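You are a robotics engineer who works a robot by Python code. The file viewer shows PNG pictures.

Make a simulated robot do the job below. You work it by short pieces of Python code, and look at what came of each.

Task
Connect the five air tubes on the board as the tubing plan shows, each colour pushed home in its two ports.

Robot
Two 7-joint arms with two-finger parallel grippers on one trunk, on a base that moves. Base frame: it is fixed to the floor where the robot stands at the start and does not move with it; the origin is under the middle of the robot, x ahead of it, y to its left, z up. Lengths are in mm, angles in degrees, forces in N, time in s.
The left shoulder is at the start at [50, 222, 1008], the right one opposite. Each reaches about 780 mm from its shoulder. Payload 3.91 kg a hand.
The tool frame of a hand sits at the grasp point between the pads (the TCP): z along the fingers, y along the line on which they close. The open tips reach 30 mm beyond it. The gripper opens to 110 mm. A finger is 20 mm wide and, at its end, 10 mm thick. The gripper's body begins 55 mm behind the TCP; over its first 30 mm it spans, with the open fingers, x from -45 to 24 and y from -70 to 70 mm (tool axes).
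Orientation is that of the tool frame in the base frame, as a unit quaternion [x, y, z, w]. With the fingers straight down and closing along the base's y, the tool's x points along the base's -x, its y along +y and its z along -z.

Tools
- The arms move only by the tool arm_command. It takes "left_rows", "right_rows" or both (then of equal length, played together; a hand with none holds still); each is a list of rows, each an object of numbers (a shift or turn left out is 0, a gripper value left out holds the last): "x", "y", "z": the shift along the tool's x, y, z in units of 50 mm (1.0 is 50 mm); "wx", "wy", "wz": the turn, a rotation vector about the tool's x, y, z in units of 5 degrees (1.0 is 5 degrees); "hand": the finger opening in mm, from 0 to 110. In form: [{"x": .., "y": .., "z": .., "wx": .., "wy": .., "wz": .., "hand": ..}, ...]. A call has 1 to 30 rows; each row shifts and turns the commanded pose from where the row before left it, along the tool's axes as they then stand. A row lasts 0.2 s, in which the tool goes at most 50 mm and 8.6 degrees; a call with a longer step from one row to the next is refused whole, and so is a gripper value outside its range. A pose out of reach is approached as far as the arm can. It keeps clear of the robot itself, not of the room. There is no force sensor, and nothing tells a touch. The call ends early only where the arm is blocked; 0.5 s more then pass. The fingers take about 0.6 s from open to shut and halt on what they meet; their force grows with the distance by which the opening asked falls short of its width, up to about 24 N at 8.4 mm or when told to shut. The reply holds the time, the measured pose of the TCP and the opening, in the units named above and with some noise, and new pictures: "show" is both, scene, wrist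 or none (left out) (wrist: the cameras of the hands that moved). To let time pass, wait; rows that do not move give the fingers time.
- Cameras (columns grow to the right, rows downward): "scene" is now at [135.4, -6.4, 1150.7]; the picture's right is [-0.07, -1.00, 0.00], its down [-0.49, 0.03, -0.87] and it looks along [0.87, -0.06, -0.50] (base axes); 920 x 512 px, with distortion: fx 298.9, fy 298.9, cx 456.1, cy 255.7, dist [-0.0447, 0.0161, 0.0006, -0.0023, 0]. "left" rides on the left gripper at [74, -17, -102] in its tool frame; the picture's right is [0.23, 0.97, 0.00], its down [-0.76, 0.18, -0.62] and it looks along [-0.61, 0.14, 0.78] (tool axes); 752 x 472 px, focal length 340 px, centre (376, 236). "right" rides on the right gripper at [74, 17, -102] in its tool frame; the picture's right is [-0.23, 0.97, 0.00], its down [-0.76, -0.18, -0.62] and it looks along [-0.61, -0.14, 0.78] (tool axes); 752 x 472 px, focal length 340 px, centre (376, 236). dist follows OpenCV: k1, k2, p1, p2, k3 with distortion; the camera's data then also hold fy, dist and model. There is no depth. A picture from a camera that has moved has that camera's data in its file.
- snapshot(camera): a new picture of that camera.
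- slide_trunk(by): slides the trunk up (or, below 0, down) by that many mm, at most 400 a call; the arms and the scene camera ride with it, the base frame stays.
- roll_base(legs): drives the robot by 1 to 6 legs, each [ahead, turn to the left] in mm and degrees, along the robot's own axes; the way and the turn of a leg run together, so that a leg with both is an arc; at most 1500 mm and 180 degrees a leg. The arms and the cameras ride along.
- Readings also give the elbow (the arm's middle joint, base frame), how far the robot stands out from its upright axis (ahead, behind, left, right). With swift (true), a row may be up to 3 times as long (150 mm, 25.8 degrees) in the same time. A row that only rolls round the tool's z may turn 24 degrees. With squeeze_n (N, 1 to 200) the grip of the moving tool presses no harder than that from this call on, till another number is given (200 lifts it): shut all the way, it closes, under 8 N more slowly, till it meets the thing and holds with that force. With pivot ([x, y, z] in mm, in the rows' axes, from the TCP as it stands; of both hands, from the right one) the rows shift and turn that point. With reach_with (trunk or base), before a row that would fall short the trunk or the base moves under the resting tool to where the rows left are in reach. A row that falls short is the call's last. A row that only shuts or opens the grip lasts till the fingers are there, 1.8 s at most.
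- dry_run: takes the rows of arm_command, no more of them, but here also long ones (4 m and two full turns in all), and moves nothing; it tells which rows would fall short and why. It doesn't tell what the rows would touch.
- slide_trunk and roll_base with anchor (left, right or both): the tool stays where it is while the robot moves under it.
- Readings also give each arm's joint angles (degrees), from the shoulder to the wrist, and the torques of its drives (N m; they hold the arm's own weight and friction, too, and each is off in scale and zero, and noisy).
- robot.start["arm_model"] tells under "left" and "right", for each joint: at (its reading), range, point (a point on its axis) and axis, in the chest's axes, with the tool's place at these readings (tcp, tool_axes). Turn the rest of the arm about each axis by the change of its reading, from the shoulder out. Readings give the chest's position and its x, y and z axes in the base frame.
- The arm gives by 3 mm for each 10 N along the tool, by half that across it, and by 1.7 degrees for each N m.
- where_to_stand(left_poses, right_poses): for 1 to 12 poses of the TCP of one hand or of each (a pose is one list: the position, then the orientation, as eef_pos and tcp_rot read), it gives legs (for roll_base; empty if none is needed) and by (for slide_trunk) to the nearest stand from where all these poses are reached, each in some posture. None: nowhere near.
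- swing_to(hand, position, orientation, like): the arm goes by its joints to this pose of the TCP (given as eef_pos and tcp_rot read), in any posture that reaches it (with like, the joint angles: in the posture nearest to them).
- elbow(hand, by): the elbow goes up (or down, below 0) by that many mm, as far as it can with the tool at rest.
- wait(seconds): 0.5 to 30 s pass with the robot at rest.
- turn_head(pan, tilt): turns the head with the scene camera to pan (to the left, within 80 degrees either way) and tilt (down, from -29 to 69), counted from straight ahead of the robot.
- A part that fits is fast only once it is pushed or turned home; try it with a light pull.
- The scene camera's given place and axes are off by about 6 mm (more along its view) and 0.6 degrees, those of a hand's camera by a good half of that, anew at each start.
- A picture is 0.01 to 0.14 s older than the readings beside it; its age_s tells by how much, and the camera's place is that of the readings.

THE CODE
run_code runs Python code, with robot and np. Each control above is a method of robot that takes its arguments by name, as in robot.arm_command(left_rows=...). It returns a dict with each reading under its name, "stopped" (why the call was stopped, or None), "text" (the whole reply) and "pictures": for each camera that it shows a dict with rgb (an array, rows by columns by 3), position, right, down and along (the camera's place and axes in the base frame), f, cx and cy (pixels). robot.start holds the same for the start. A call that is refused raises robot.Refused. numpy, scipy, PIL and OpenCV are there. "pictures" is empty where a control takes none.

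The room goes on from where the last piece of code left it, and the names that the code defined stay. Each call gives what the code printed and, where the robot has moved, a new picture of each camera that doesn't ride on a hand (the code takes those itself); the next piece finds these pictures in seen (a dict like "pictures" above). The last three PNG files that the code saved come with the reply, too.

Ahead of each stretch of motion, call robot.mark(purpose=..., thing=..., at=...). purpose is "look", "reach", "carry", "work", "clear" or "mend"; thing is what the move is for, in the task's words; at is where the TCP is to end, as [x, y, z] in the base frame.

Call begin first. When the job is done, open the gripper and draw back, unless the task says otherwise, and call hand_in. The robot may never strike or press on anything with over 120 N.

Request:
begin()

```text
The code runs in /workdir/runs/start0.
t: 0.0
left_eef_pos: [429.2, 180.6, 959.2]
left_tcp_rot: [0.0, 1.0, 0.001, 0.0]
left_gripper_width: 110.0
left_joint angles: [91.8, 40.1, -65.3, 100.2, 96.4, -115.2, 61.8]
left_joint torques: [16.38, -1.11, 6.15, 0.1, -0.02, -0.16, -0.17]
left_elbow: [290.4, 398.8, 1023.0]
right_eef_pos: [362.8, -178.2, 1012.0]
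right_tcp_rot: [0.0, 1.0, 0.0, 0.0]
right_gripper_width: 110.2
right_joint angles: [104.4, 44.4, -68.6, 109.8, -67.8, 115.2, -107.6]
right_joint torques: [10.71, -0.54, 5.23, -1.9, -0.01, 0.02, 0.1]
right_elbow: [269.4, -415.7, 1068.6]
trunk travel left (down, up): [-250.0, 232.0]
robot x, y, heading: [-0.4, -0.8, -0.3]
stands out: [475.0, 293.0, 471.0, 485.0]
chest position: [-0.0, 0.2, 1008.6]
chest axes: [[1.0, 0.0, 0.0], [0.0, 1.0, 0.0], [0.0, 0.0, 1.0]]
head pan, tilt: [-3.9, 29.7]
at 0 s; pictures: scene
```

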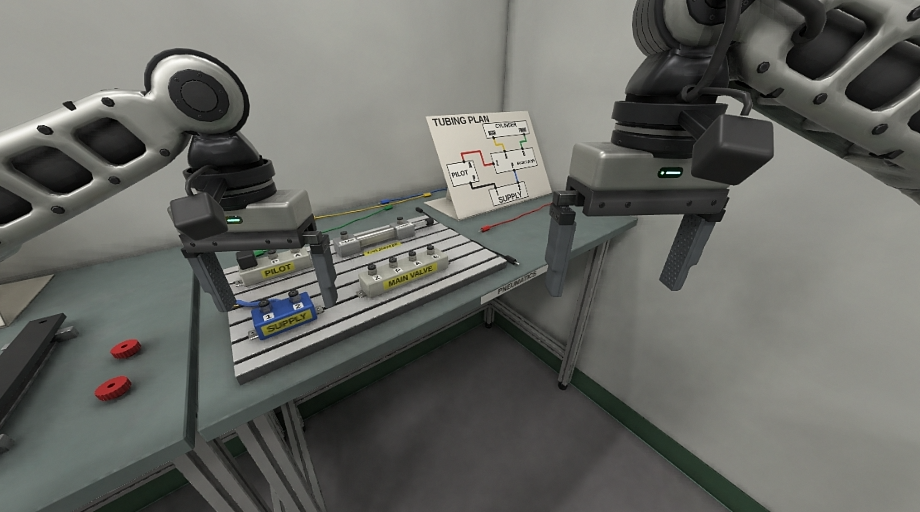

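```python
import pprint, cv2
from PIL import Image
s=robot.start
for k,v in s.items():
    if k=='pictures':
        for c,p in v.items():
            print(c,{a:(b if a!='rgb' else b.shape) for a,b in p.items()})
    elif k!='text': print(k, v)
def save(p,name,scale=1,crop=None):
    im=p['rgb'] if isinstance(p,dict) else p
    if crop: im=im[crop[1]:crop[3],crop[0]:crop[2]]
    if scale!=1: im=cv2.resize(im,None,fx=scale,fy=scale,interpolation=cv2.INTER_CUBIC)
    Image.fromarray(im).save(name)
r=robot.snapshot(camera='left'); L0=r['pictures']['left']; save(L0,'l.png',1.5)
r=robot.snapshot(camera='right'); R0=r['pictures']['right']; save(R0,'r.png',1.5)
S0=s['pictures']['scene']
save(S0,'s.png',4,(200,90,580,390))
print(r['text'])
```

```text
stopped None
t 0.0
left_eef_pos [429.2, 180.6, 959.2]
left_tcp_rot [0.0, 1.0, 0.001, 0.0]
left_gripper_width 110.0
left_joint angles [91.8, 40.1, -65.3, 100.2, 96.4, -115.2, 61.8]
left_joint torques [16.38, -1.11, 6.15, 0.1, -0.02, -0.16, -0.17]
left_elbow [290.4, 398.8, 1023.0]
right_eef_pos [362.8, -178.2, 1012.0]
right_tcp_rot [0.0, 1.0, 0.0, 0.0]
right_gripper_width 110.2
right_joint angles [104.4, 44.4, -68.6, 109.8, -67.8, 115.2, -107.6]
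right_joint torques [10.71, -0.54, 5.23, -1.9, -0.01, 0.02, 0.1]
right_elbow [269.4, -415.7, 1068.6]
trunk travel left (down, up) [-250.0, 232.0]
robot x, y, heading [-0.4, -0.8, -0.3]
stands out [475.0, 293.0, 471.0, 485.0]
chest position [-0.0, 0.2, 1008.6]
chest axes [[1.0, 0.0, 0.0], [0.0, 1.0, 0.0], [0.0, 0.0, 1.0]]
head pan, tilt [-3.9, 29.7]
scene {'position': array([ 135.4,   -6.4, 1150.7]), 'right': array([-0.0675, -0.9977,  0.    ]), 'down': array([-0.4942,  0.0334, -0.8687]), 'along': array([ 0.8667, -0.0587, -0.4953]), 'f': 298.9, 'cx': 456.1, 'cy': 255.7, 'fy': 298.9, 'dist': array([-0.0447,  0.0161,  0.0006, -0.0023,  0.    ]), 'model': 'radial', 'age_s': 0.027, 'rgb': (512, 920, 3)}
right {'position': array([ 288.8, -161. , 1113.3]), 'right': array([ 2.269e-01,  9.739e-01, -2.000e-04]), 'down': array([ 0.761 , -0.1771,  0.6241]), 'along': array([ 0.6078, -0.1418, -0.7812]), 'f': 339.7, 'cx': 376.0, 'cy': 236.0, 'age_s': 0.025, 'rgb': (472, 752, 3)}
left {'position': array([ 356.1,  162.1, 1057.5]), 'right': array([-2.275e-01,  9.738e-01, -3.000e-04]), 'down': array([0.7615, 0.1781, 0.6232]), 'along': array([ 0.607 ,  0.1416, -0.782 ]), 'f': 339.7, 'cx': 376.0, 'cy': 236.0, 'age_s': 0.047, 'rgb': (472, 752, 3)}
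arm_model {'left': {'at': [91.78, 40.09, -65.27, 100.17, 96.38, -115.17, 61.83], 'range': [[-66.0, 170.0], [-23.0, 147.0], [-147.0, 147.0], [2.0, 144.0], [-164.0, 164.0], [-115.0, 115.0], [-172.0, 172.0]], 'point': [[50.0, 157.8, 0.0], [50.0, 222.2, 0.0], [118.3, 279.7, 2.1], [289.0, 400.0, 15.8], [345.5, 336.7, 57.0], [429.2, 180.5, 140.3], [429.2, 180.5, 85.3]], 'axis': [[0.0, -1.0, 0.0], [-0.031, 0.0, 0.9995], [-0.7647, -0.6439, -0.0237], [0.2974, -0.3201, -0.8995], [-0.4276, 0.7977, -0.4252], [-0.8814, -0.4723, 0.0002], [0.0002, 0.0001, 1.0]], 'slides': [False, False, False, False, False, False, False], 'tcp': [429.2, 180.4, -49.7], 'tool_axes': [[-1.0, -0.0002, 0.0002], [-0.0002, 1.0, -0.0001], [-0.0002, -0.0001, -1.0]]}, 'right': {'at': [104.42, 44.4, -68.59, 109.77, -67.81, 115.16, -107.63], 'range': [[-66.0, 170.0], [-23.0, 147.0], [-147.0, 147.0], [2.0, 144.0], [-164.0, 164.0], [-115.0, 115.0], [-172.0, 172.0]], 'point': [[50.0, -157.8, 0.0], [50.0, -222.2, 0.0], [111.8, -284.7, 15.9], [266.7, -417.2, 63.3], [308.7, -346.3, 109.3], [362.3, -177.4, 192.6], [362.4, -177.4, 137.6]], 'axis': [[0.0, -1.0, 0.0], [0.249, 0.0, -0.9685], [0.6919, -0.6997, 0.1779], [-0.4792, -0.2608, 0.838], [0.2742, 0.8626, 0.4253], [-0.953, 0.3029, 0.0], [0.0, 0.0001, -1.0]], 'slides': [False, False, False, False, False, False, False], 'tcp': [362.4, -177.4, 2.6], 'tool_axes': [[-1.0, 0.0001, 0.0], [0.0001, 1.0, 0.0001], [0.0, 0.0001, -1.0]]}}
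taken
at 0 s; pictures: l.png, r.png, s.png
```

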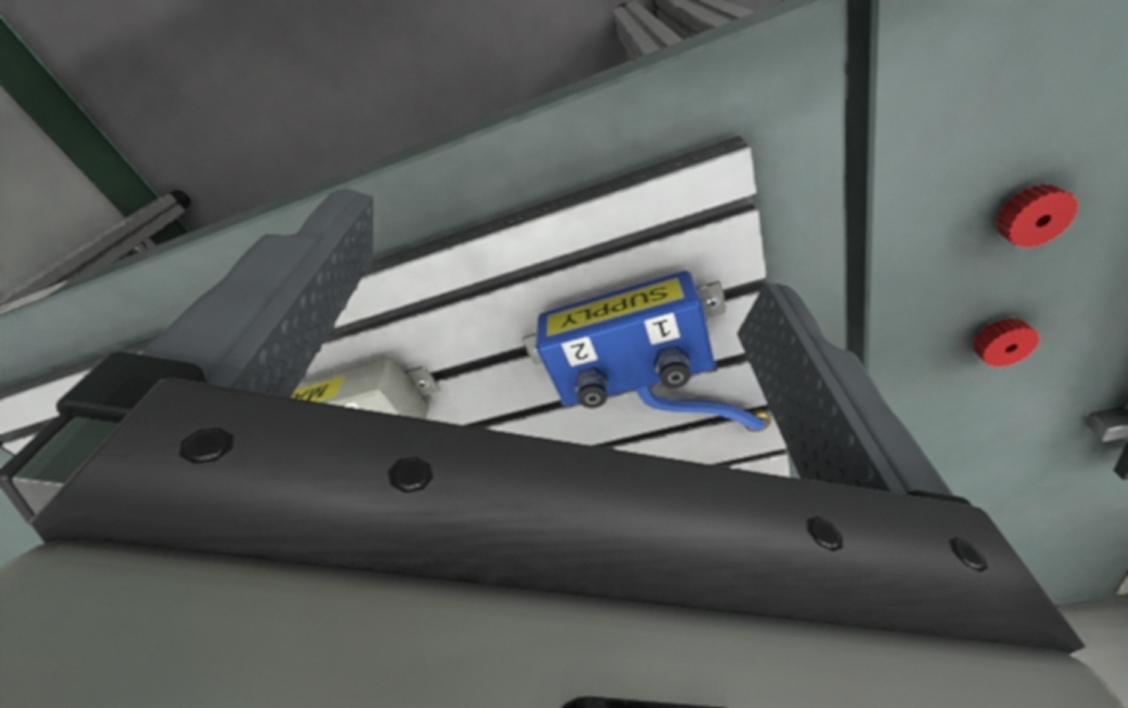

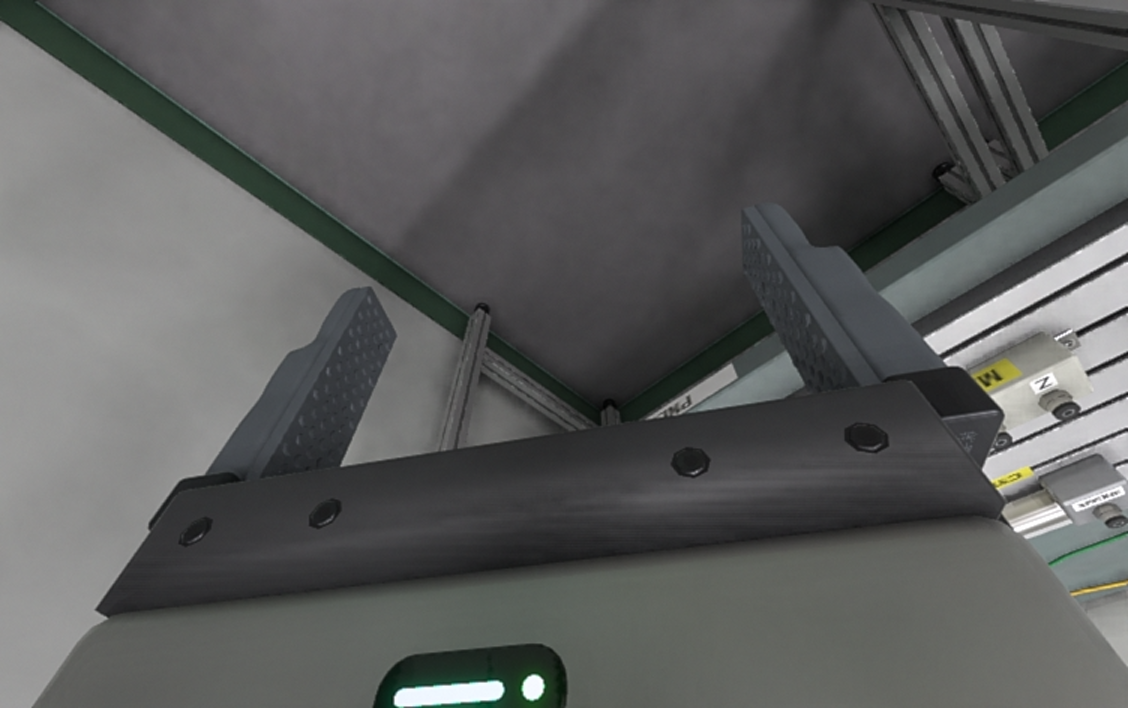

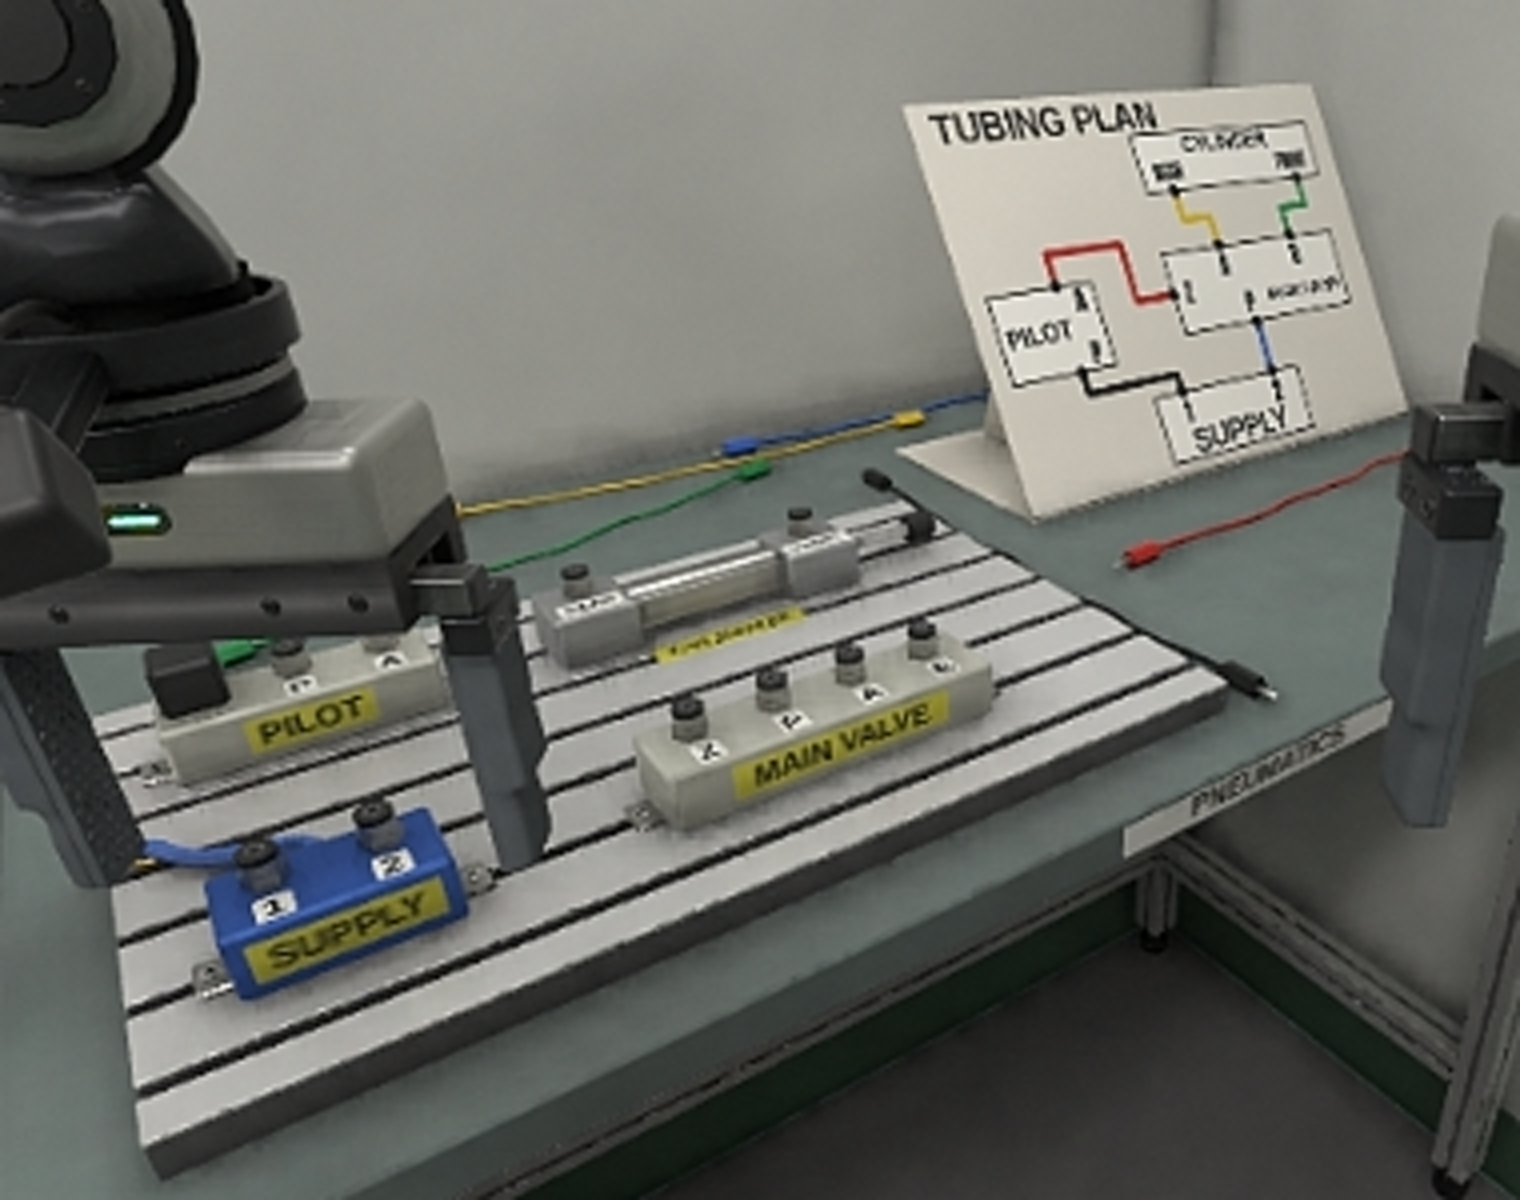

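```python
from scipy.spatial.transform import Rotation as Rot
np.set_printoptions(precision=1,suppress=True,linewidth=150)
def camR(p): return np.array([p['right'],p['down'],p['along']]).T
def Kof(p): return np.array([[p['f'],0,p['cx']],[0,p.get('fy',p['f']),p['cy']],[0,0,1.]])
def ray(p,u,v):
    if 'dist' in p:
        x=cv2.undistortPointsIter(np.array([[[u,v]]],float),Kof(p),np.array(p['dist'],float),None,None,(3,50,1e-9))[0,0]
    else: x=np.array([(u-p['cx'])/p['f'],(v-p['cy'])/p['f']])
    d=camR(p)@np.array([x[0],x[1],1.]); return np.array(p['position'],float),d/np.linalg.norm(d)
def onz(p,u,v,z):
    o,d=ray(p,u,v); return o+d*(z-o[2])/d[2]
def proj(p,X):
    X=np.atleast_2d(np.array(X,float)); c=(X-p['position'])@camR(p)
    uv,_=cv2.projectPoints(c.reshape(-1,1,3),np.zeros(3),np.zeros(3),Kof(p),np.array(p.get('dist',np.zeros(5)),float))
    return uv.reshape(-1,2).squeeze()
def tri(obs):
    A=np.zeros((3,3));b=np.zeros(3);rs=[]
    for p,u,v in obs:
        o,d=ray(p,u,v);M=np.eye(3)-np.outer(d,d);A+=M;b+=M@o;rs.append((o,M))
    X=np.linalg.solve(A,b); return X,[round(float(np.linalg.norm(M@(X-o))),2) for o,M in rs]
print('sup1',tri([(S0,200+257/4,90+853/4),(L0,675/1.5,375/1.5)]))
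print('sup2',tri([(S0,200+374/4,90+810/4),(L0,592/1.5,396/1.5)]))
print('board corner top',tri([(S0,200+150/4,90+1148/4),(L0,750/1.5,148/1.5)]))
print('board corner bot',tri([(S0,200+160/4,90+1178/4),(L0,742/1.5,137/1.5)]))
print('Z',tri([(S0,200+687/4,90+705/4),(R0,1067/1.5,411/1.5)]))
print('rear',tri([(S0,200+574/4,90+572/4),(R0,1117/1.5,522/1.5)]))
print('gear',tri([(S0,114,385),(L0,1044/1.5,220/1.5)]))
```

```text
sup1 (array([496.1, 249.8, 876. ]), [1.64, 1.64])
sup2 (array([513.2, 213.3, 881.4]), [1.3, 1.3])
board corner top (array([403.8, 256.3, 828.8]), [0.19, 0.19])
board corner bot (array([402.6, 256.4, 816. ]), [0.77, 0.77])
Z (array([605.3, 115.1, 866.9]), [0.69, 0.69])
rear (array([762.5, 206.7, 864. ]), [2.29, 2.29])
gear (array([403. , 407.7, 827.1]), [0.61, 0.61])
at 0 s; pictures: none, as the robot has not moved
```

```python
def snap(cam,n=1):
    ps=[robot.snapshot(camera=cam)['pictures'][cam] for i in range(n)]
    p=dict(ps[-1]); p['rgb']=np.mean([q['rgb'].astype(float) for q in ps],0).round().astype(np.uint8)
    for k in ['position','right','down','along']: p[k]=np.mean([q[k] for q in ps],0)
    return p
S1=snap('scene',6)
def topdown(p,z,x0,x1,y0,y1,sc=1.0,name='top.png',grid=100):
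    xs=np.arange(x1,x0,-1/sc); ys=np.arange(y1,y0,-1/sc)
    X,Y=np.meshgrid(xs,ys,indexing='ij')
    P=np.stack([X.ravel(),Y.ravel(),np.full(X.size,z)],1)
    c=(P-p['position'])@camR(p); x=c[:,0]/c[:,2]; y=c[:,1]/c[:,2]
    k=p.get('dist',np.zeros(5)); r2=x*x+y*y; f=1+k[0]*r2+k[1]*r2*r2
    xd=x*f+2*k[2]*x*y+k[3]*(r2+2*x*x); yd=y*f+k[2]*(r2+2*y*y)+2*k[3]*x*y
    u=(xd*p['f']+p['cx']); v=(yd*p['f']+p['cy']); u[c[:,2]<1]=-10
    im=cv2.remap(p['rgb'],u.reshape(X.shape).astype(np.float32),v.reshape(X.shape).astype(np.float32),cv2.INTER_CUBIC)
    im=im.copy()
    if grid:
        for gx in np.arange(np.ceil(x0/grid)*grid,x1,grid):
            r=int((x1-gx)*sc); cv2.line(im,(0,r),(12,r),(255,0,255),1); cv2.putText(im,str(int(gx)),(14,r+4),0,0.45,(255,0,255),1)
            for gy in np.arange(np.ceil(y0/grid)*grid,y1,grid):
                cc=int((y1-gy)*sc); cv2.drawMarker(im,(cc,r),(255,0,255),cv2.MARKER_CROSS,6,1)
        for gy in np.arange(np.ceil(y0/grid)*grid,y1,grid):
            cc=int((y1-gy)*sc); cv2.putText(im,str(int(gy)),(cc-12,14),0,0.45,(255,0,255),1)
    if name: Image.fromarray(im).save(name)
    return im
topdown(S1,814,200,1500,-700,800,0.9);
save(S1,'plan.png',9,(420,100,570,230))
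```

```text
at 0 s; pictures: top.png, plan.png
```

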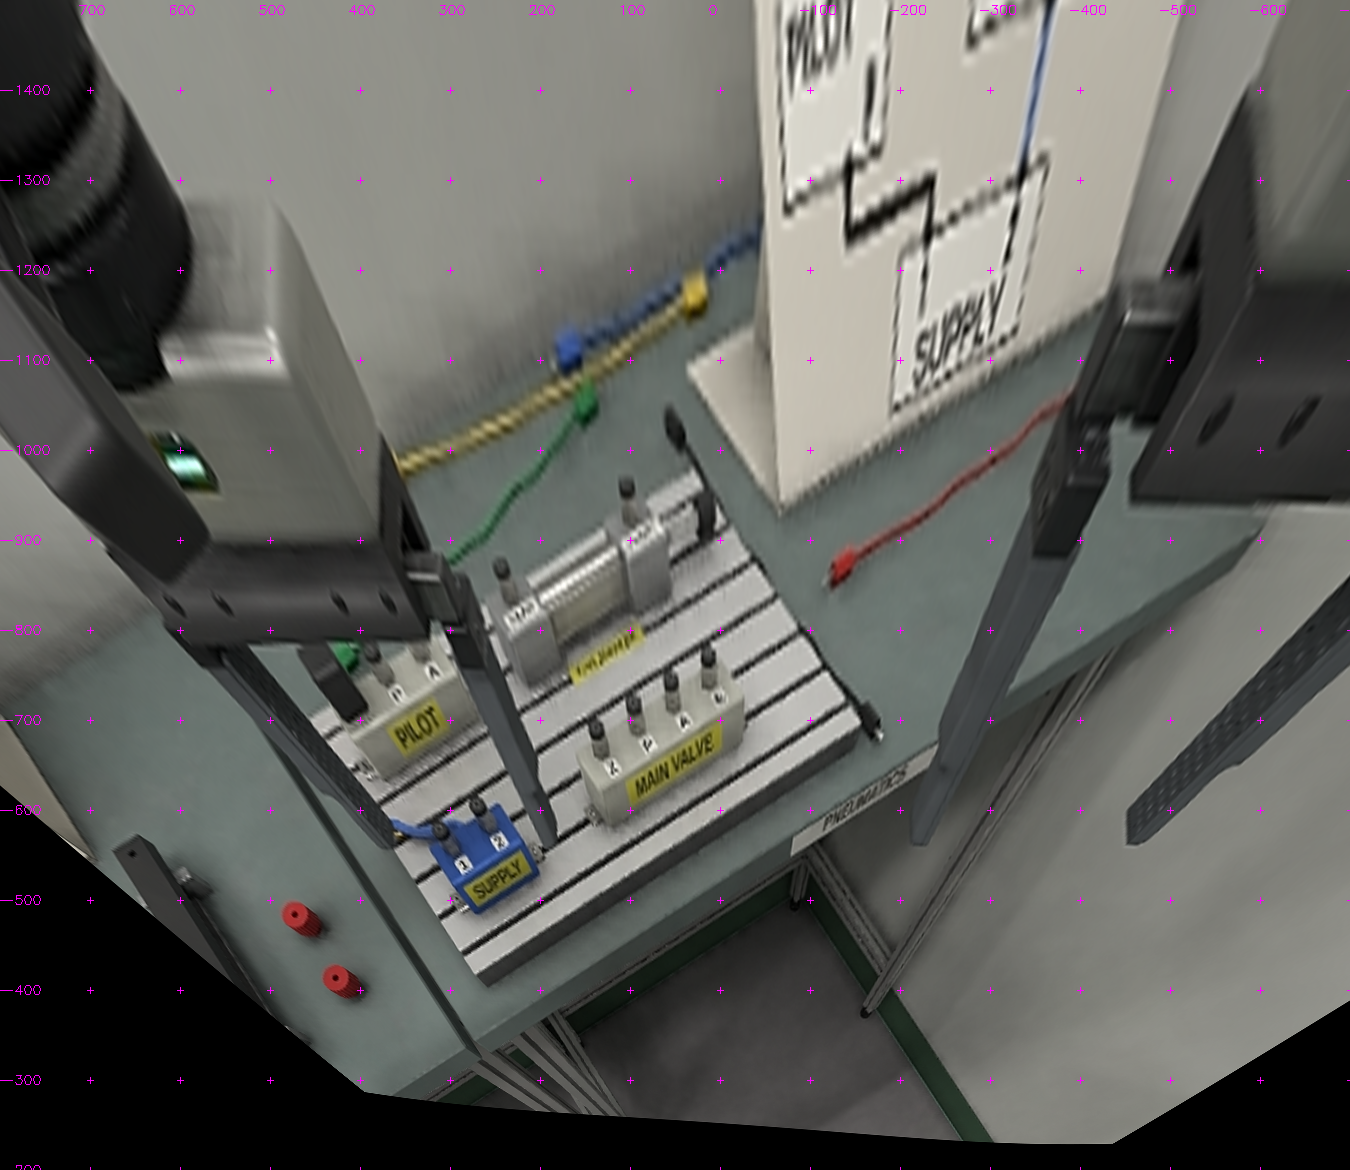

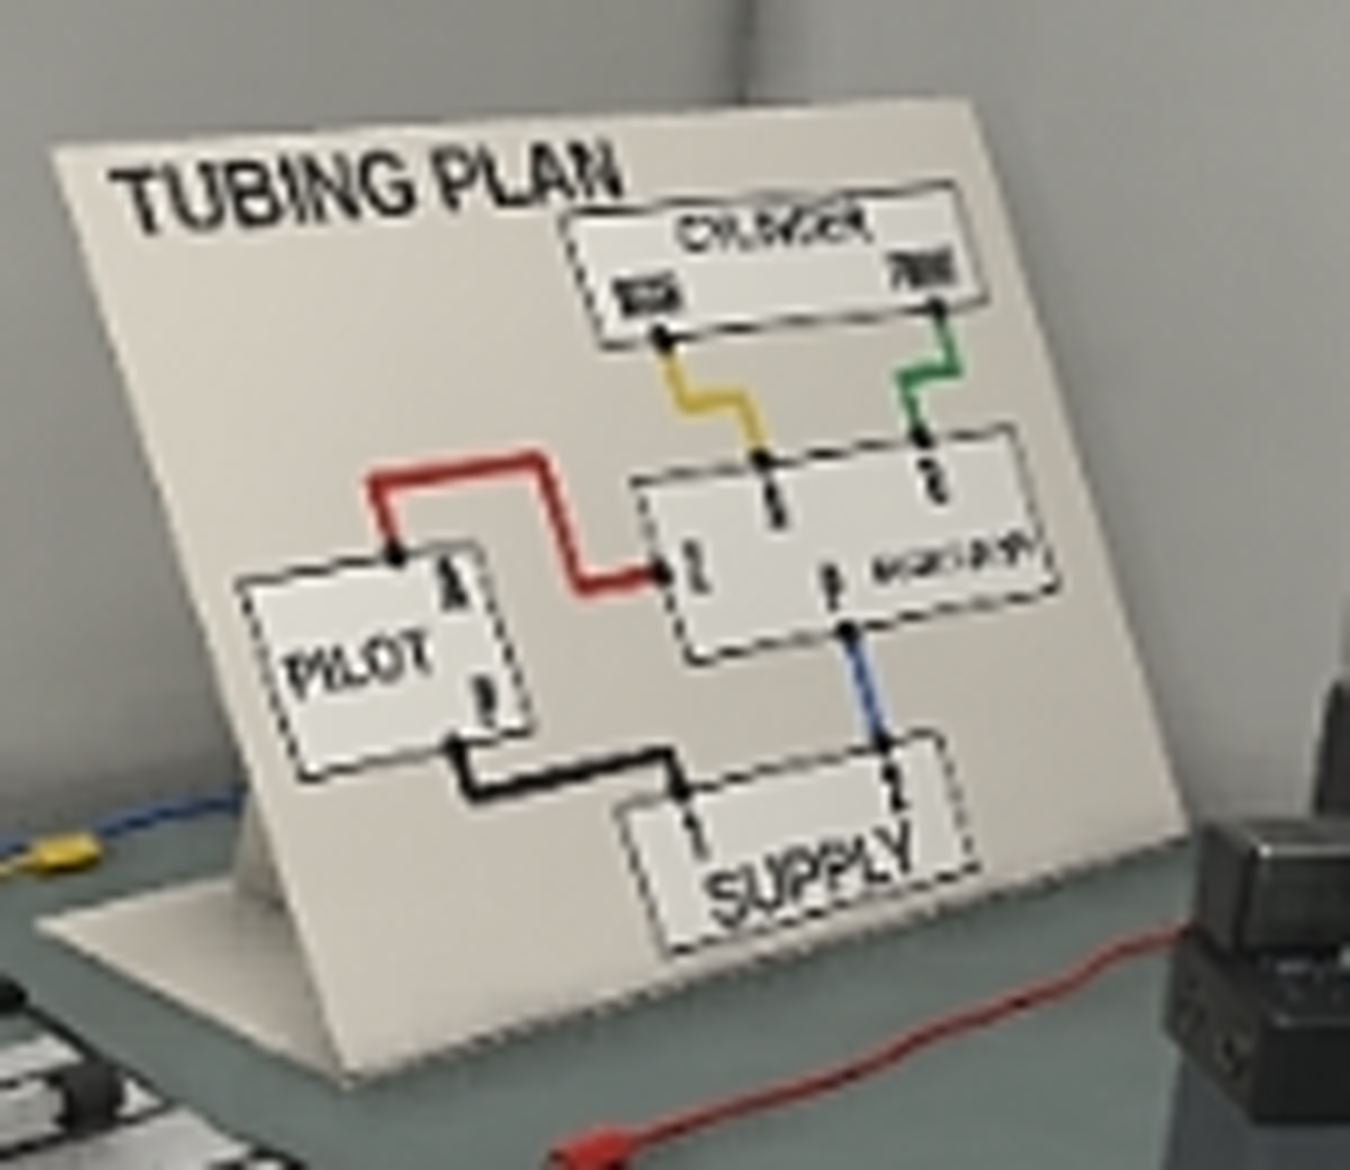

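```python
robot.mark(purpose='look',thing='floor and table edge before the board',at=[362.8,-178.2,1012.0])
r=robot.turn_head(pan=0,tilt=62)
print(r['text'])
S2=r['pictures']['scene']
print({k:v for k,v in S2.items() if k!='rgb'})
topdown(S2,0,-300,1600,-1100,900,0.6,'floor.png',200);
```

```text
t: 1.4
left_eef_pos: [429.2, 180.6, 959.2]
left_tcp_rot: [0.0, 1.0, 0.001, 0.0]
left_gripper_width: 110.0
left_joint angles: [91.8, 40.1, -65.3, 100.2, 96.4, -115.2, 61.8]
left_joint torques: [16.39, -1.05, 6.25, 0.2, -0.02, -0.16, -0.17]
left_elbow: [290.4, 398.8, 1023.0]
right_eef_pos: [362.8, -178.2, 1012.0]
right_tcp_rot: [0.0, 1.0, 0.0, 0.0]
right_gripper_width: 110.2
right_joint angles: [104.4, 44.4, -68.6, 109.8, -67.8, 115.2, -107.6]
right_joint torques: [11.03, -0.16, 5.09, -1.95, 0.02, 0.05, 0.06]
right_elbow: [269.4, -415.7, 1068.6]
trunk travel left (down, up): [-250.0, 232.0]
robot x, y, heading: [-0.4, -0.8, -0.3]
stands out: [475.0, 293.0, 471.0, 485.0]
chest position: [-0.0, 0.2, 1008.6]
chest axes: [[1.0, 0.0, 0.0], [0.0, 1.0, 0.0], [0.0, 0.0, 1.0]]
head pan, tilt: [0.1, 61.9]
{'position': array([ 107.1,    0.1, 1103.7]), 'right': array([ 0., -1.,  0.]), 'down': array([-0.9, -0. , -0.5]), 'along': array([ 0.5,  0. , -0.9]), 'f': 298.9, 'cx': 456.1, 'cy': 255.7, 'fy': 298.9, 'dist': array([-0.,  0.,  0., -0.,  0.]), 'model': 'radial', 'age_s': 0.041}
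at 1 s; pictures: scene, floor.png
```

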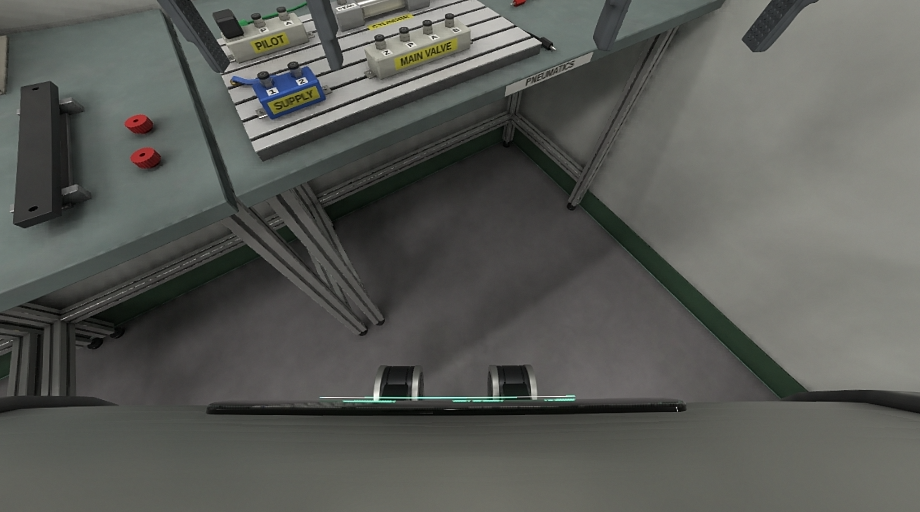

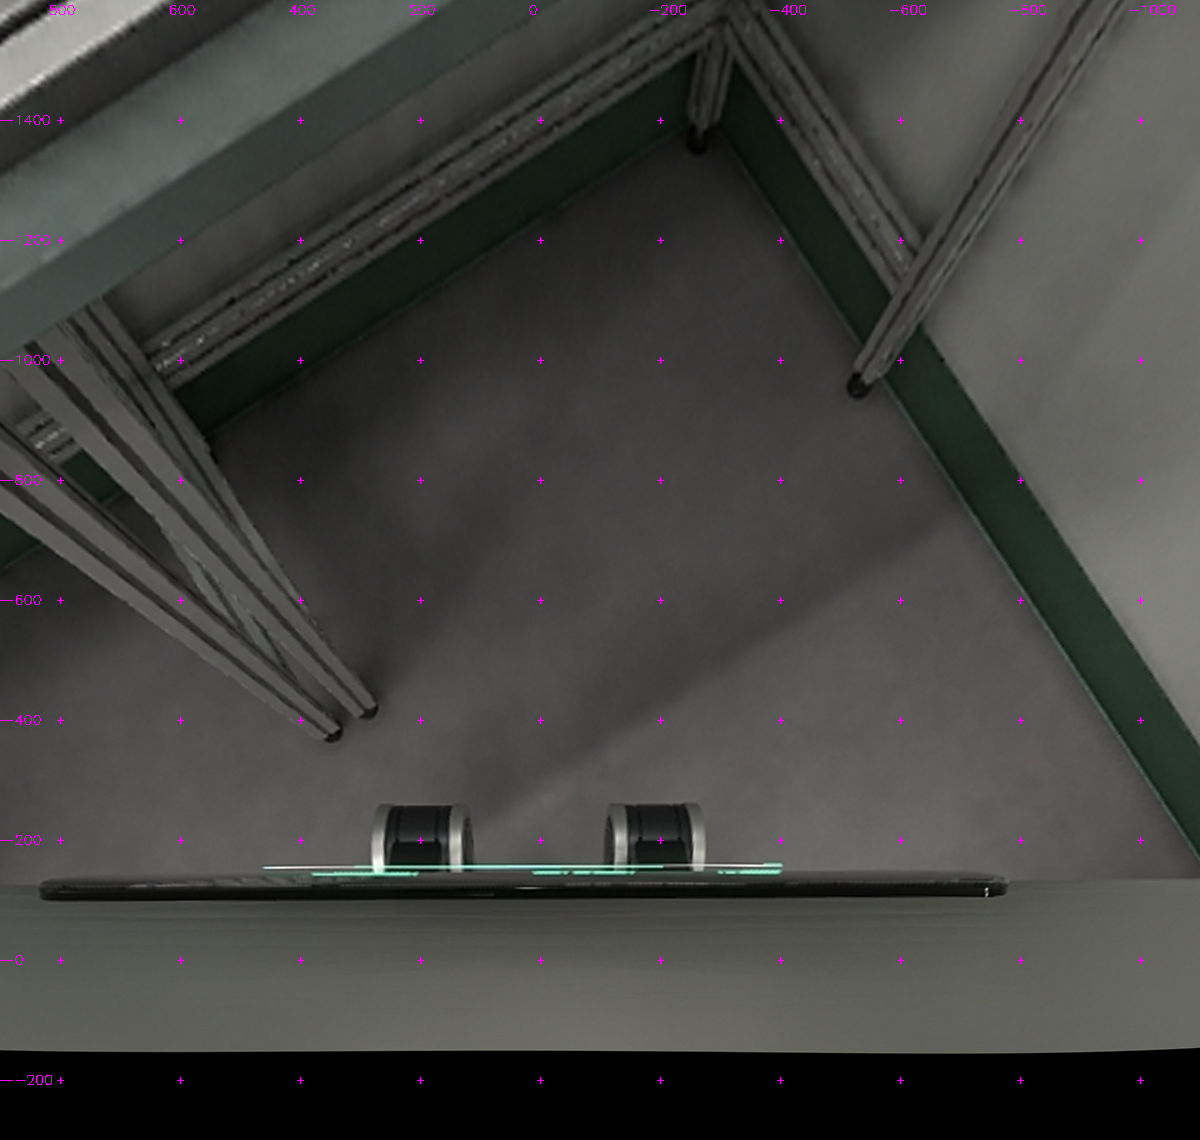

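```python
robot.mark(purpose='look',thing='floor on the way to the board',at=[362.8,-178.2,1012.0])
r=robot.turn_head(pan=-50,tilt=45)
S3=r['pictures']['scene']
# table direction from long straight edges
for (a,b) in [((235,203),(720,2)),]:
    A=onz(S2,*a,814);B=onz(S2,*b,814); print(A,B,np.degrees(np.arctan2(B[0]-A[0],A[1]-B[1])))
A=onz(S2,257,152,829);B=onz(S2,543,40,829); print(A,B,np.degrees(np.arctan2(B[0]-A[0],A[1]-B[1])))
A=onz(S1,237.5,377,829);B=onz(S1,506,260,829); print(A,B,np.degrees(np.arctan2(B[0]-A[0],A[1]-B[1])))
```

```text
[335.4 273.4 814. ] [ 881.3 -568.6  814. ] 32.955379099522006
[407.2 260.3 829. ] [ 685.5 -153.3  829. ] 33.93691804652863
[403.6 256.3 829. ] [ 672.8 -149.1  829. ] 33.586340481260606
at 3 s; pictures: scene
```

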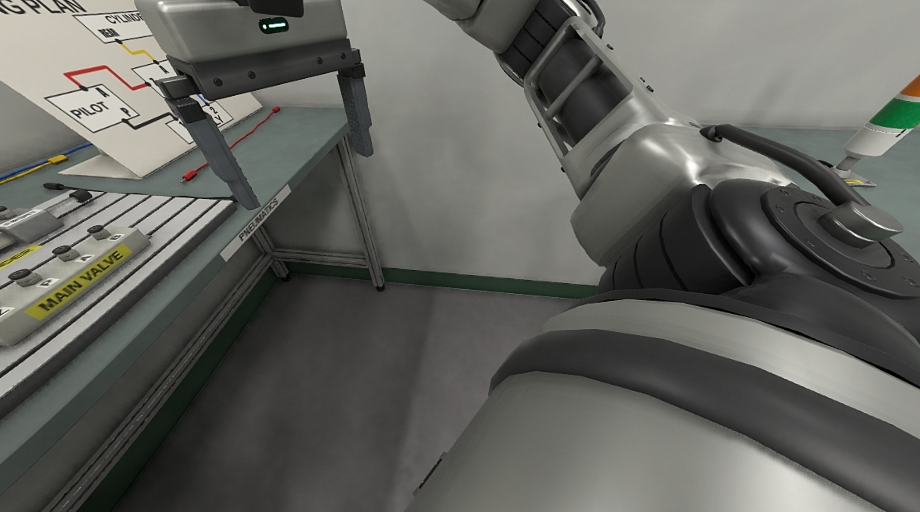

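```python
HD=33.6
ed=np.array([np.cos(np.radians(HD)),np.sin(np.radians(HD)),0]); el=np.array([-ed[1],ed[0],0]); ez=np.array([0,0,1.])
TB=np.array([ed,el,ez]).T
def T(X): return np.array(X,float)@TB      # base->table
def B(X): return np.array(X,float)@TB.T    # table->base
for nm,uv in dict(backedge=(740,128),be2=(850,130),tower=(850,177),near=(815,190),redfar=(276,109),rednear=(189,176),blackfar=(55,186),yel=(57,159),corner=(348,108),fcorner=(347,130)).items():
    print(nm,T(onz(S3,*uv,816)))
print('wall',T(onz(S3,590,298,0)),T(onz(S3,400,282,0)))
for nm,uv in dict(blue=(384.5,201.5),yel=(426.5,194.5),green=(388,208),blackfar=(419,210),blacknear=(511.5,260),red=(485.5,228.5),green2=(259,253)).items():
    print(nm,T(onz(S1,*uv,820)))
def sim(legs,x=0,y=0,h=-0.3):
    out=[]
    for a,t in legs:
        for i in range(40):
            h+=t/80; x+=a/40*np.cos(np.radians(h)); y+=a/40*np.sin(np.radians(h)); h+=t/80; out.append((x,y,h))
    return np.array(out)
from scipy.optimize import fsolve
def f(v):
    o=sim([[70,-v[0]],[v[1],0],[160,v[0]+HD+0.3]])[-1]; return T([o[0],o[1],0])[:2]-[150,-390]
v=fsolve(f,[50,250]); legs=[[70,-v[0]],[v[1],0],[160,v[0]+HD+0.3]]; print(legs)
o=sim(legs)
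for x,y,h in o[::8]:
    Rz=Rot.from_euler('z',h,degrees=True)
    print(T([x,y,0])[:2],round(h-HD),[T(Rz.apply(q)+[x,y,0])[:2] for q in ([269,-485,0],[290,471,0],[475,250,0],[400,-250,0],[-293,-245,0])])
```

```text
backedge [-640.5 -989.6  816. ]
be2 [ -921.1 -1004.    816. ]
tower [-716.4 -736.6  816. ]
near [-608.6 -675.4  816. ]
redfar [ 678.7 -971.7  816. ]
rednear [ 649.3 -585.7  816. ]
blackfar [ 879.4 -521.6  816. ]
yel [ 994.  -621.4  816. ]
corner [ 463.7 -996.3  816. ]
fcorner [ 406.  -838.8  816. ]
wall [ -492.3 -1013.7     0. ] [  419.2 -1012.8     0. ]
blue [ 998.6 -465.4  820. ]
yel [ 975.4 -614.   820. ]
green [ 936.4 -447.5  820. ]
blackfar [ 862.5 -514.8  820. ]
blacknear [ 480.9 -517.7  820. ]
red [ 637.9 -584.2  820. ]
green2 [855.5 -81.3 820. ]
[[70, np.float64(-53.21475563268645)], [np.float64(231.58757850002257), 0], [160, np.float64(87.11475563268645)]]
[ 1.4 -1. ] -35 [array([ -58.6, -552.3]), array([510. , 216.4]), array([533.7, -70.8]), array([ 184. , -435.9]), array([-379.2,  -32.1])]
[ 12.1 -10.1] -46 [array([-148.8, -540.9]), array([552.1, 109.7]), array([ 522.2, -177. ]), array([ 111.1, -471.3]), array([-367.8,   29.7])]
[ 20.8 -21. ] -57 [array([-235.3, -512.9]), array([573.7,  -3. ]), array([ 491.4, -279.2]), array([  33. , -492.5]), array([-345.2,   88.2])]
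[ 27.4 -33.3] -67 [array([-315.1, -469.5]), array([ 574.1, -117.7]), array([ 442.2, -374. ]), array([ -47.7, -499. ]), array([-312.1,  141.6])]
[ 31.6 -46.6] -78 [array([-385.6, -412. ]), array([ 553.3, -230.6]), array([ 376.3, -458.1]), array([-128.2, -490.4]), array([-269.7,  188. ])]
[ 33.5 -64.5] -87 [array([-437.3, -357.6]), array([ 518.5, -330.5]), array([ 307.1, -526.4]), array([-196. , -476.6]), array([-225.9,  215.7])]
[  35.9 -110.8] -87 [array([-435. , -403.9]), array([ 520.9, -376.7]), array([ 309.5, -572.6]), array([-193.7, -522.9]), array([-223.6,  169.5])]
[  38.2 -157.1] -87 [array([-432.7, -450.1]), array([ 523.2, -423. ]), array([ 311.8, -618.9]), array([-191.4, -569.1]), array([-221.2,  123.2])]
[  40.5 -203.3] -87 [array([-430.3, -496.4]), array([ 525.5, -469.2]), array([ 314.1, -665.1]), array([-189. , -615.4]), array([-218.9,   77. ])]
[  42.9 -249.6] -87 [array([-428. , -542.7]), array([ 527.9, -515.5]), array([ 316.4, -711.4]), array([-186.7, -661.7]), array([-216.6,   30.7])]
[  45.2 -294. ] -85 [array([-414.2, -604.8]), array([ 539.9, -541.3]), array([ 336.1, -745.1]), array([-168.6, -714.6]), array([-224.7,  -23.8])]
[  52.8 -325. ] -68 [array([-292.5, -759.1]), array([ 598.9, -412.8]), array([ 465.4, -668.3]), array([ -25.2, -790.2]), array([-285.7, -148. ])]
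[  69.3 -352.3] -50 [array([-130.2, -869.8]), array([ 616.6, -272.5]), array([ 565.8, -556.2]), array([ 134.1, -819.5]), array([-306.6, -284.7])]
[  93.2 -373.4] -33 [array([  57.9, -926.8]), array([ 591.6, -133.4]), array([ 628. , -419.3]), array([ 295. , -799.7]), array([-285.7, -421.4])]
[ 122.3 -386.3] -15 [array([ 254.3, -925. ]), array([526. ,  -8.1]), array([ 646.3, -270. ]), array([ 442.5, -732.7]), array([-224.8, -545.6])]
at 3 s; pictures: none, as the robot has not moved
```

```python
def f(v):
    o=sim([[70,-v[0]],[v[1],0],[160,v[0]+HD+0.3]])[-1]; return T([o[0],o[1],0])[:2]-[160,-365]
v=fsolve(f,[50,250]); legs=[[70,-float(v[0])],[float(v[1]),0],[160,float(v[0])+HD+0.3]]; print(legs)
robot.mark(purpose='reach',thing='board with the air tubes',at=B([160+363,-365-178,1012]).tolist())
robot.turn_head(pan=0,tilt=33)
r=robot.roll_base(legs=legs)
print(r['text']); ST=r
S4=snap('scene',6)
save(S4,'s.png',3,(230,130,730,430))
```

```text
[[70, -51.11454142824754], [209.01430525155214, 0], [160, 85.01454142824754]]
t: 12.1
left_eef_pos: [596.7, 169.5, 959.0]
left_tcp_rot: [-0.282, 0.959, 0.0, 0.0]
left_gripper_width: 110.0
left_joint angles: [91.7, 40.0, -65.2, 100.1, 96.3, -115.2, 61.8]
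left_joint torques: [16.53, -1.35, 6.06, -0.01, -0.04, -0.23, -0.15]
left_elbow: [357.1, 279.8, 1023.5]
right_eef_pos: [734.1, -168.0, 1011.4]
right_tcp_rot: [-0.281, 0.96, 0.0, 0.001]
right_gripper_width: 110.2
right_joint angles: [104.4, 44.4, -68.5, 109.8, -67.8, 115.2, -107.6]
right_joint torques: [10.49, 0.09, 5.45, -1.57, 0.02, -0.06, 0.06]
right_elbow: [784.1, -421.0, 1071.3]
trunk travel left (down, up): [-250.0, 232.0]
robot x, y, heading: [331.5, -212.0, 32.7]
stands out: [476.0, 293.0, 471.0, 485.0]
chest position: [333.6, -214.9, 1008.7]
chest axes: [[0.8403, 0.5421, 0.0002], [-0.5421, 0.8403, 0.0], [-0.0001, -0.0001, 1.0]]
head pan, tilt: [-0.1, 33.0]
at 12 s; pictures: scene, s.png
```

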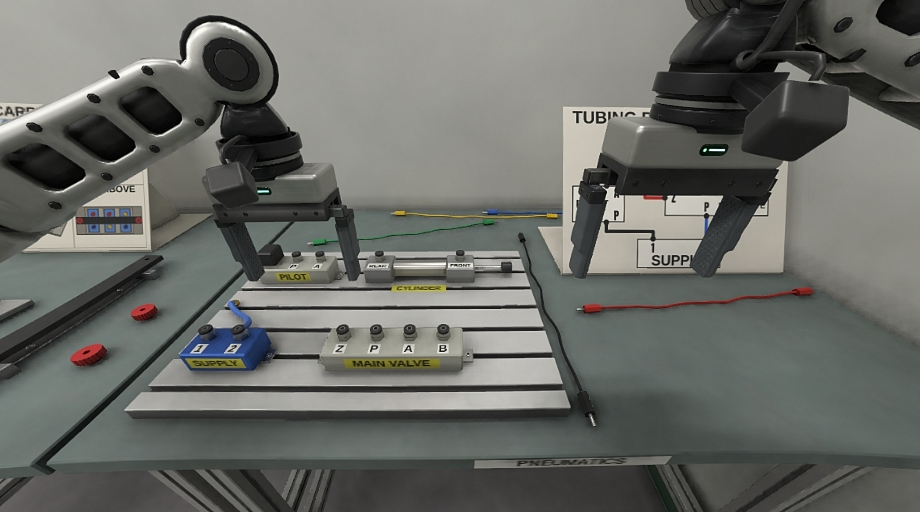

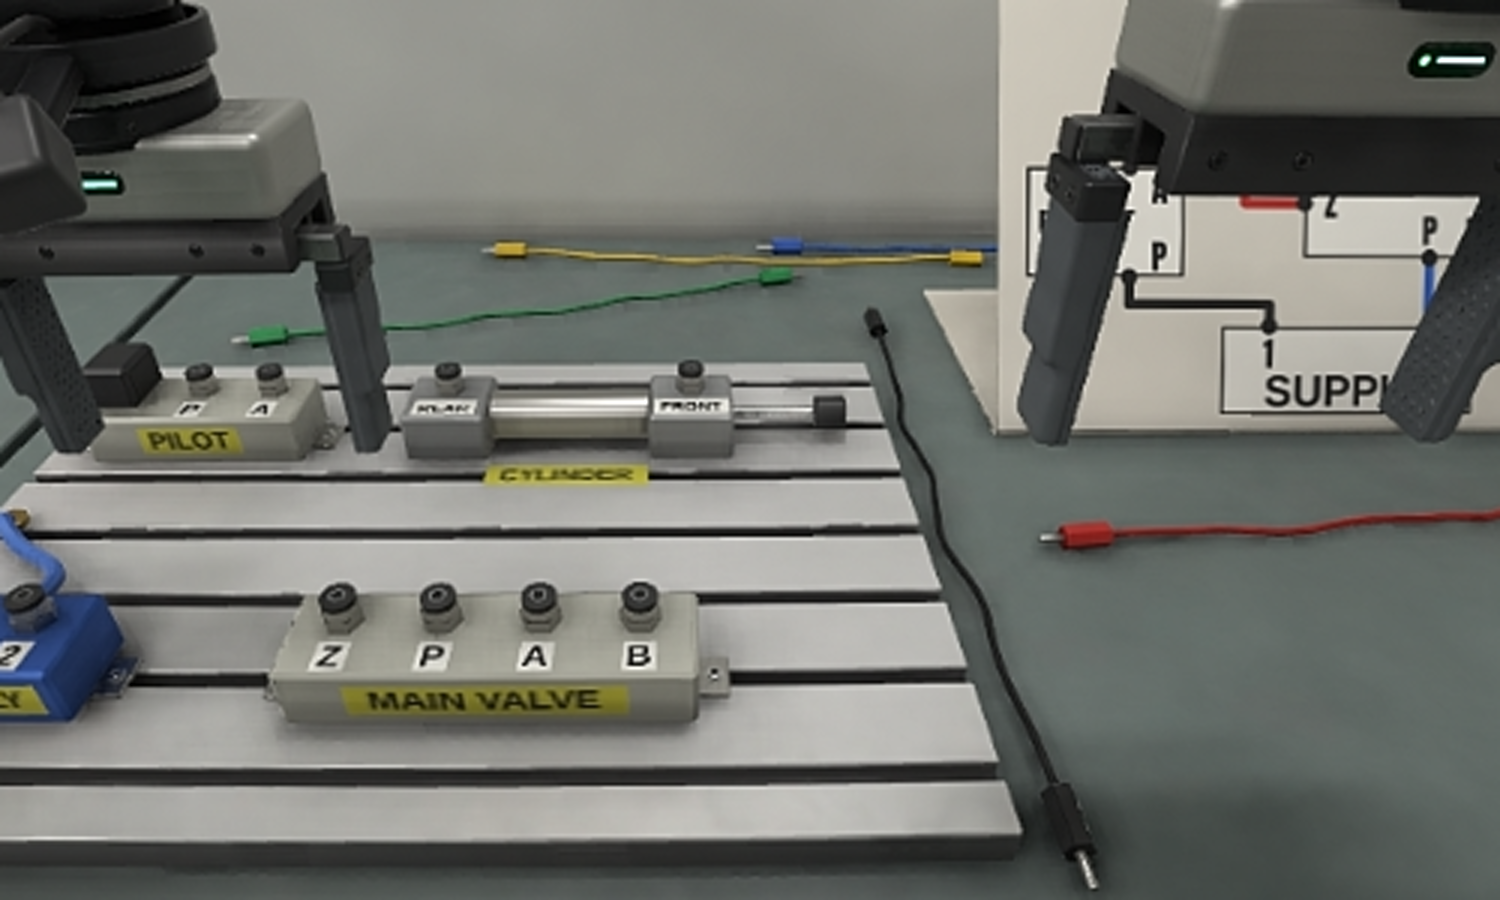

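```python
L1=snap('left',5);R1=snap('right',5)
save(L1,'l.png',2,(0,0,752,330));save(R1,'r.png',2,(0,0,752,330))
save(S4,'s.png',10,(560,285,640,440))
np.set_printoptions(precision=2,suppress=True,linewidth=150)
print(L1['position'],R1['position'],S4['position'])
```

```text
[ 544.5  113.5 1060.5] [ 662.  -193.3 1113.3] [ 446.2 -142.1 1145.4]
at 12 s; pictures: l.png, r.png, s.png
```

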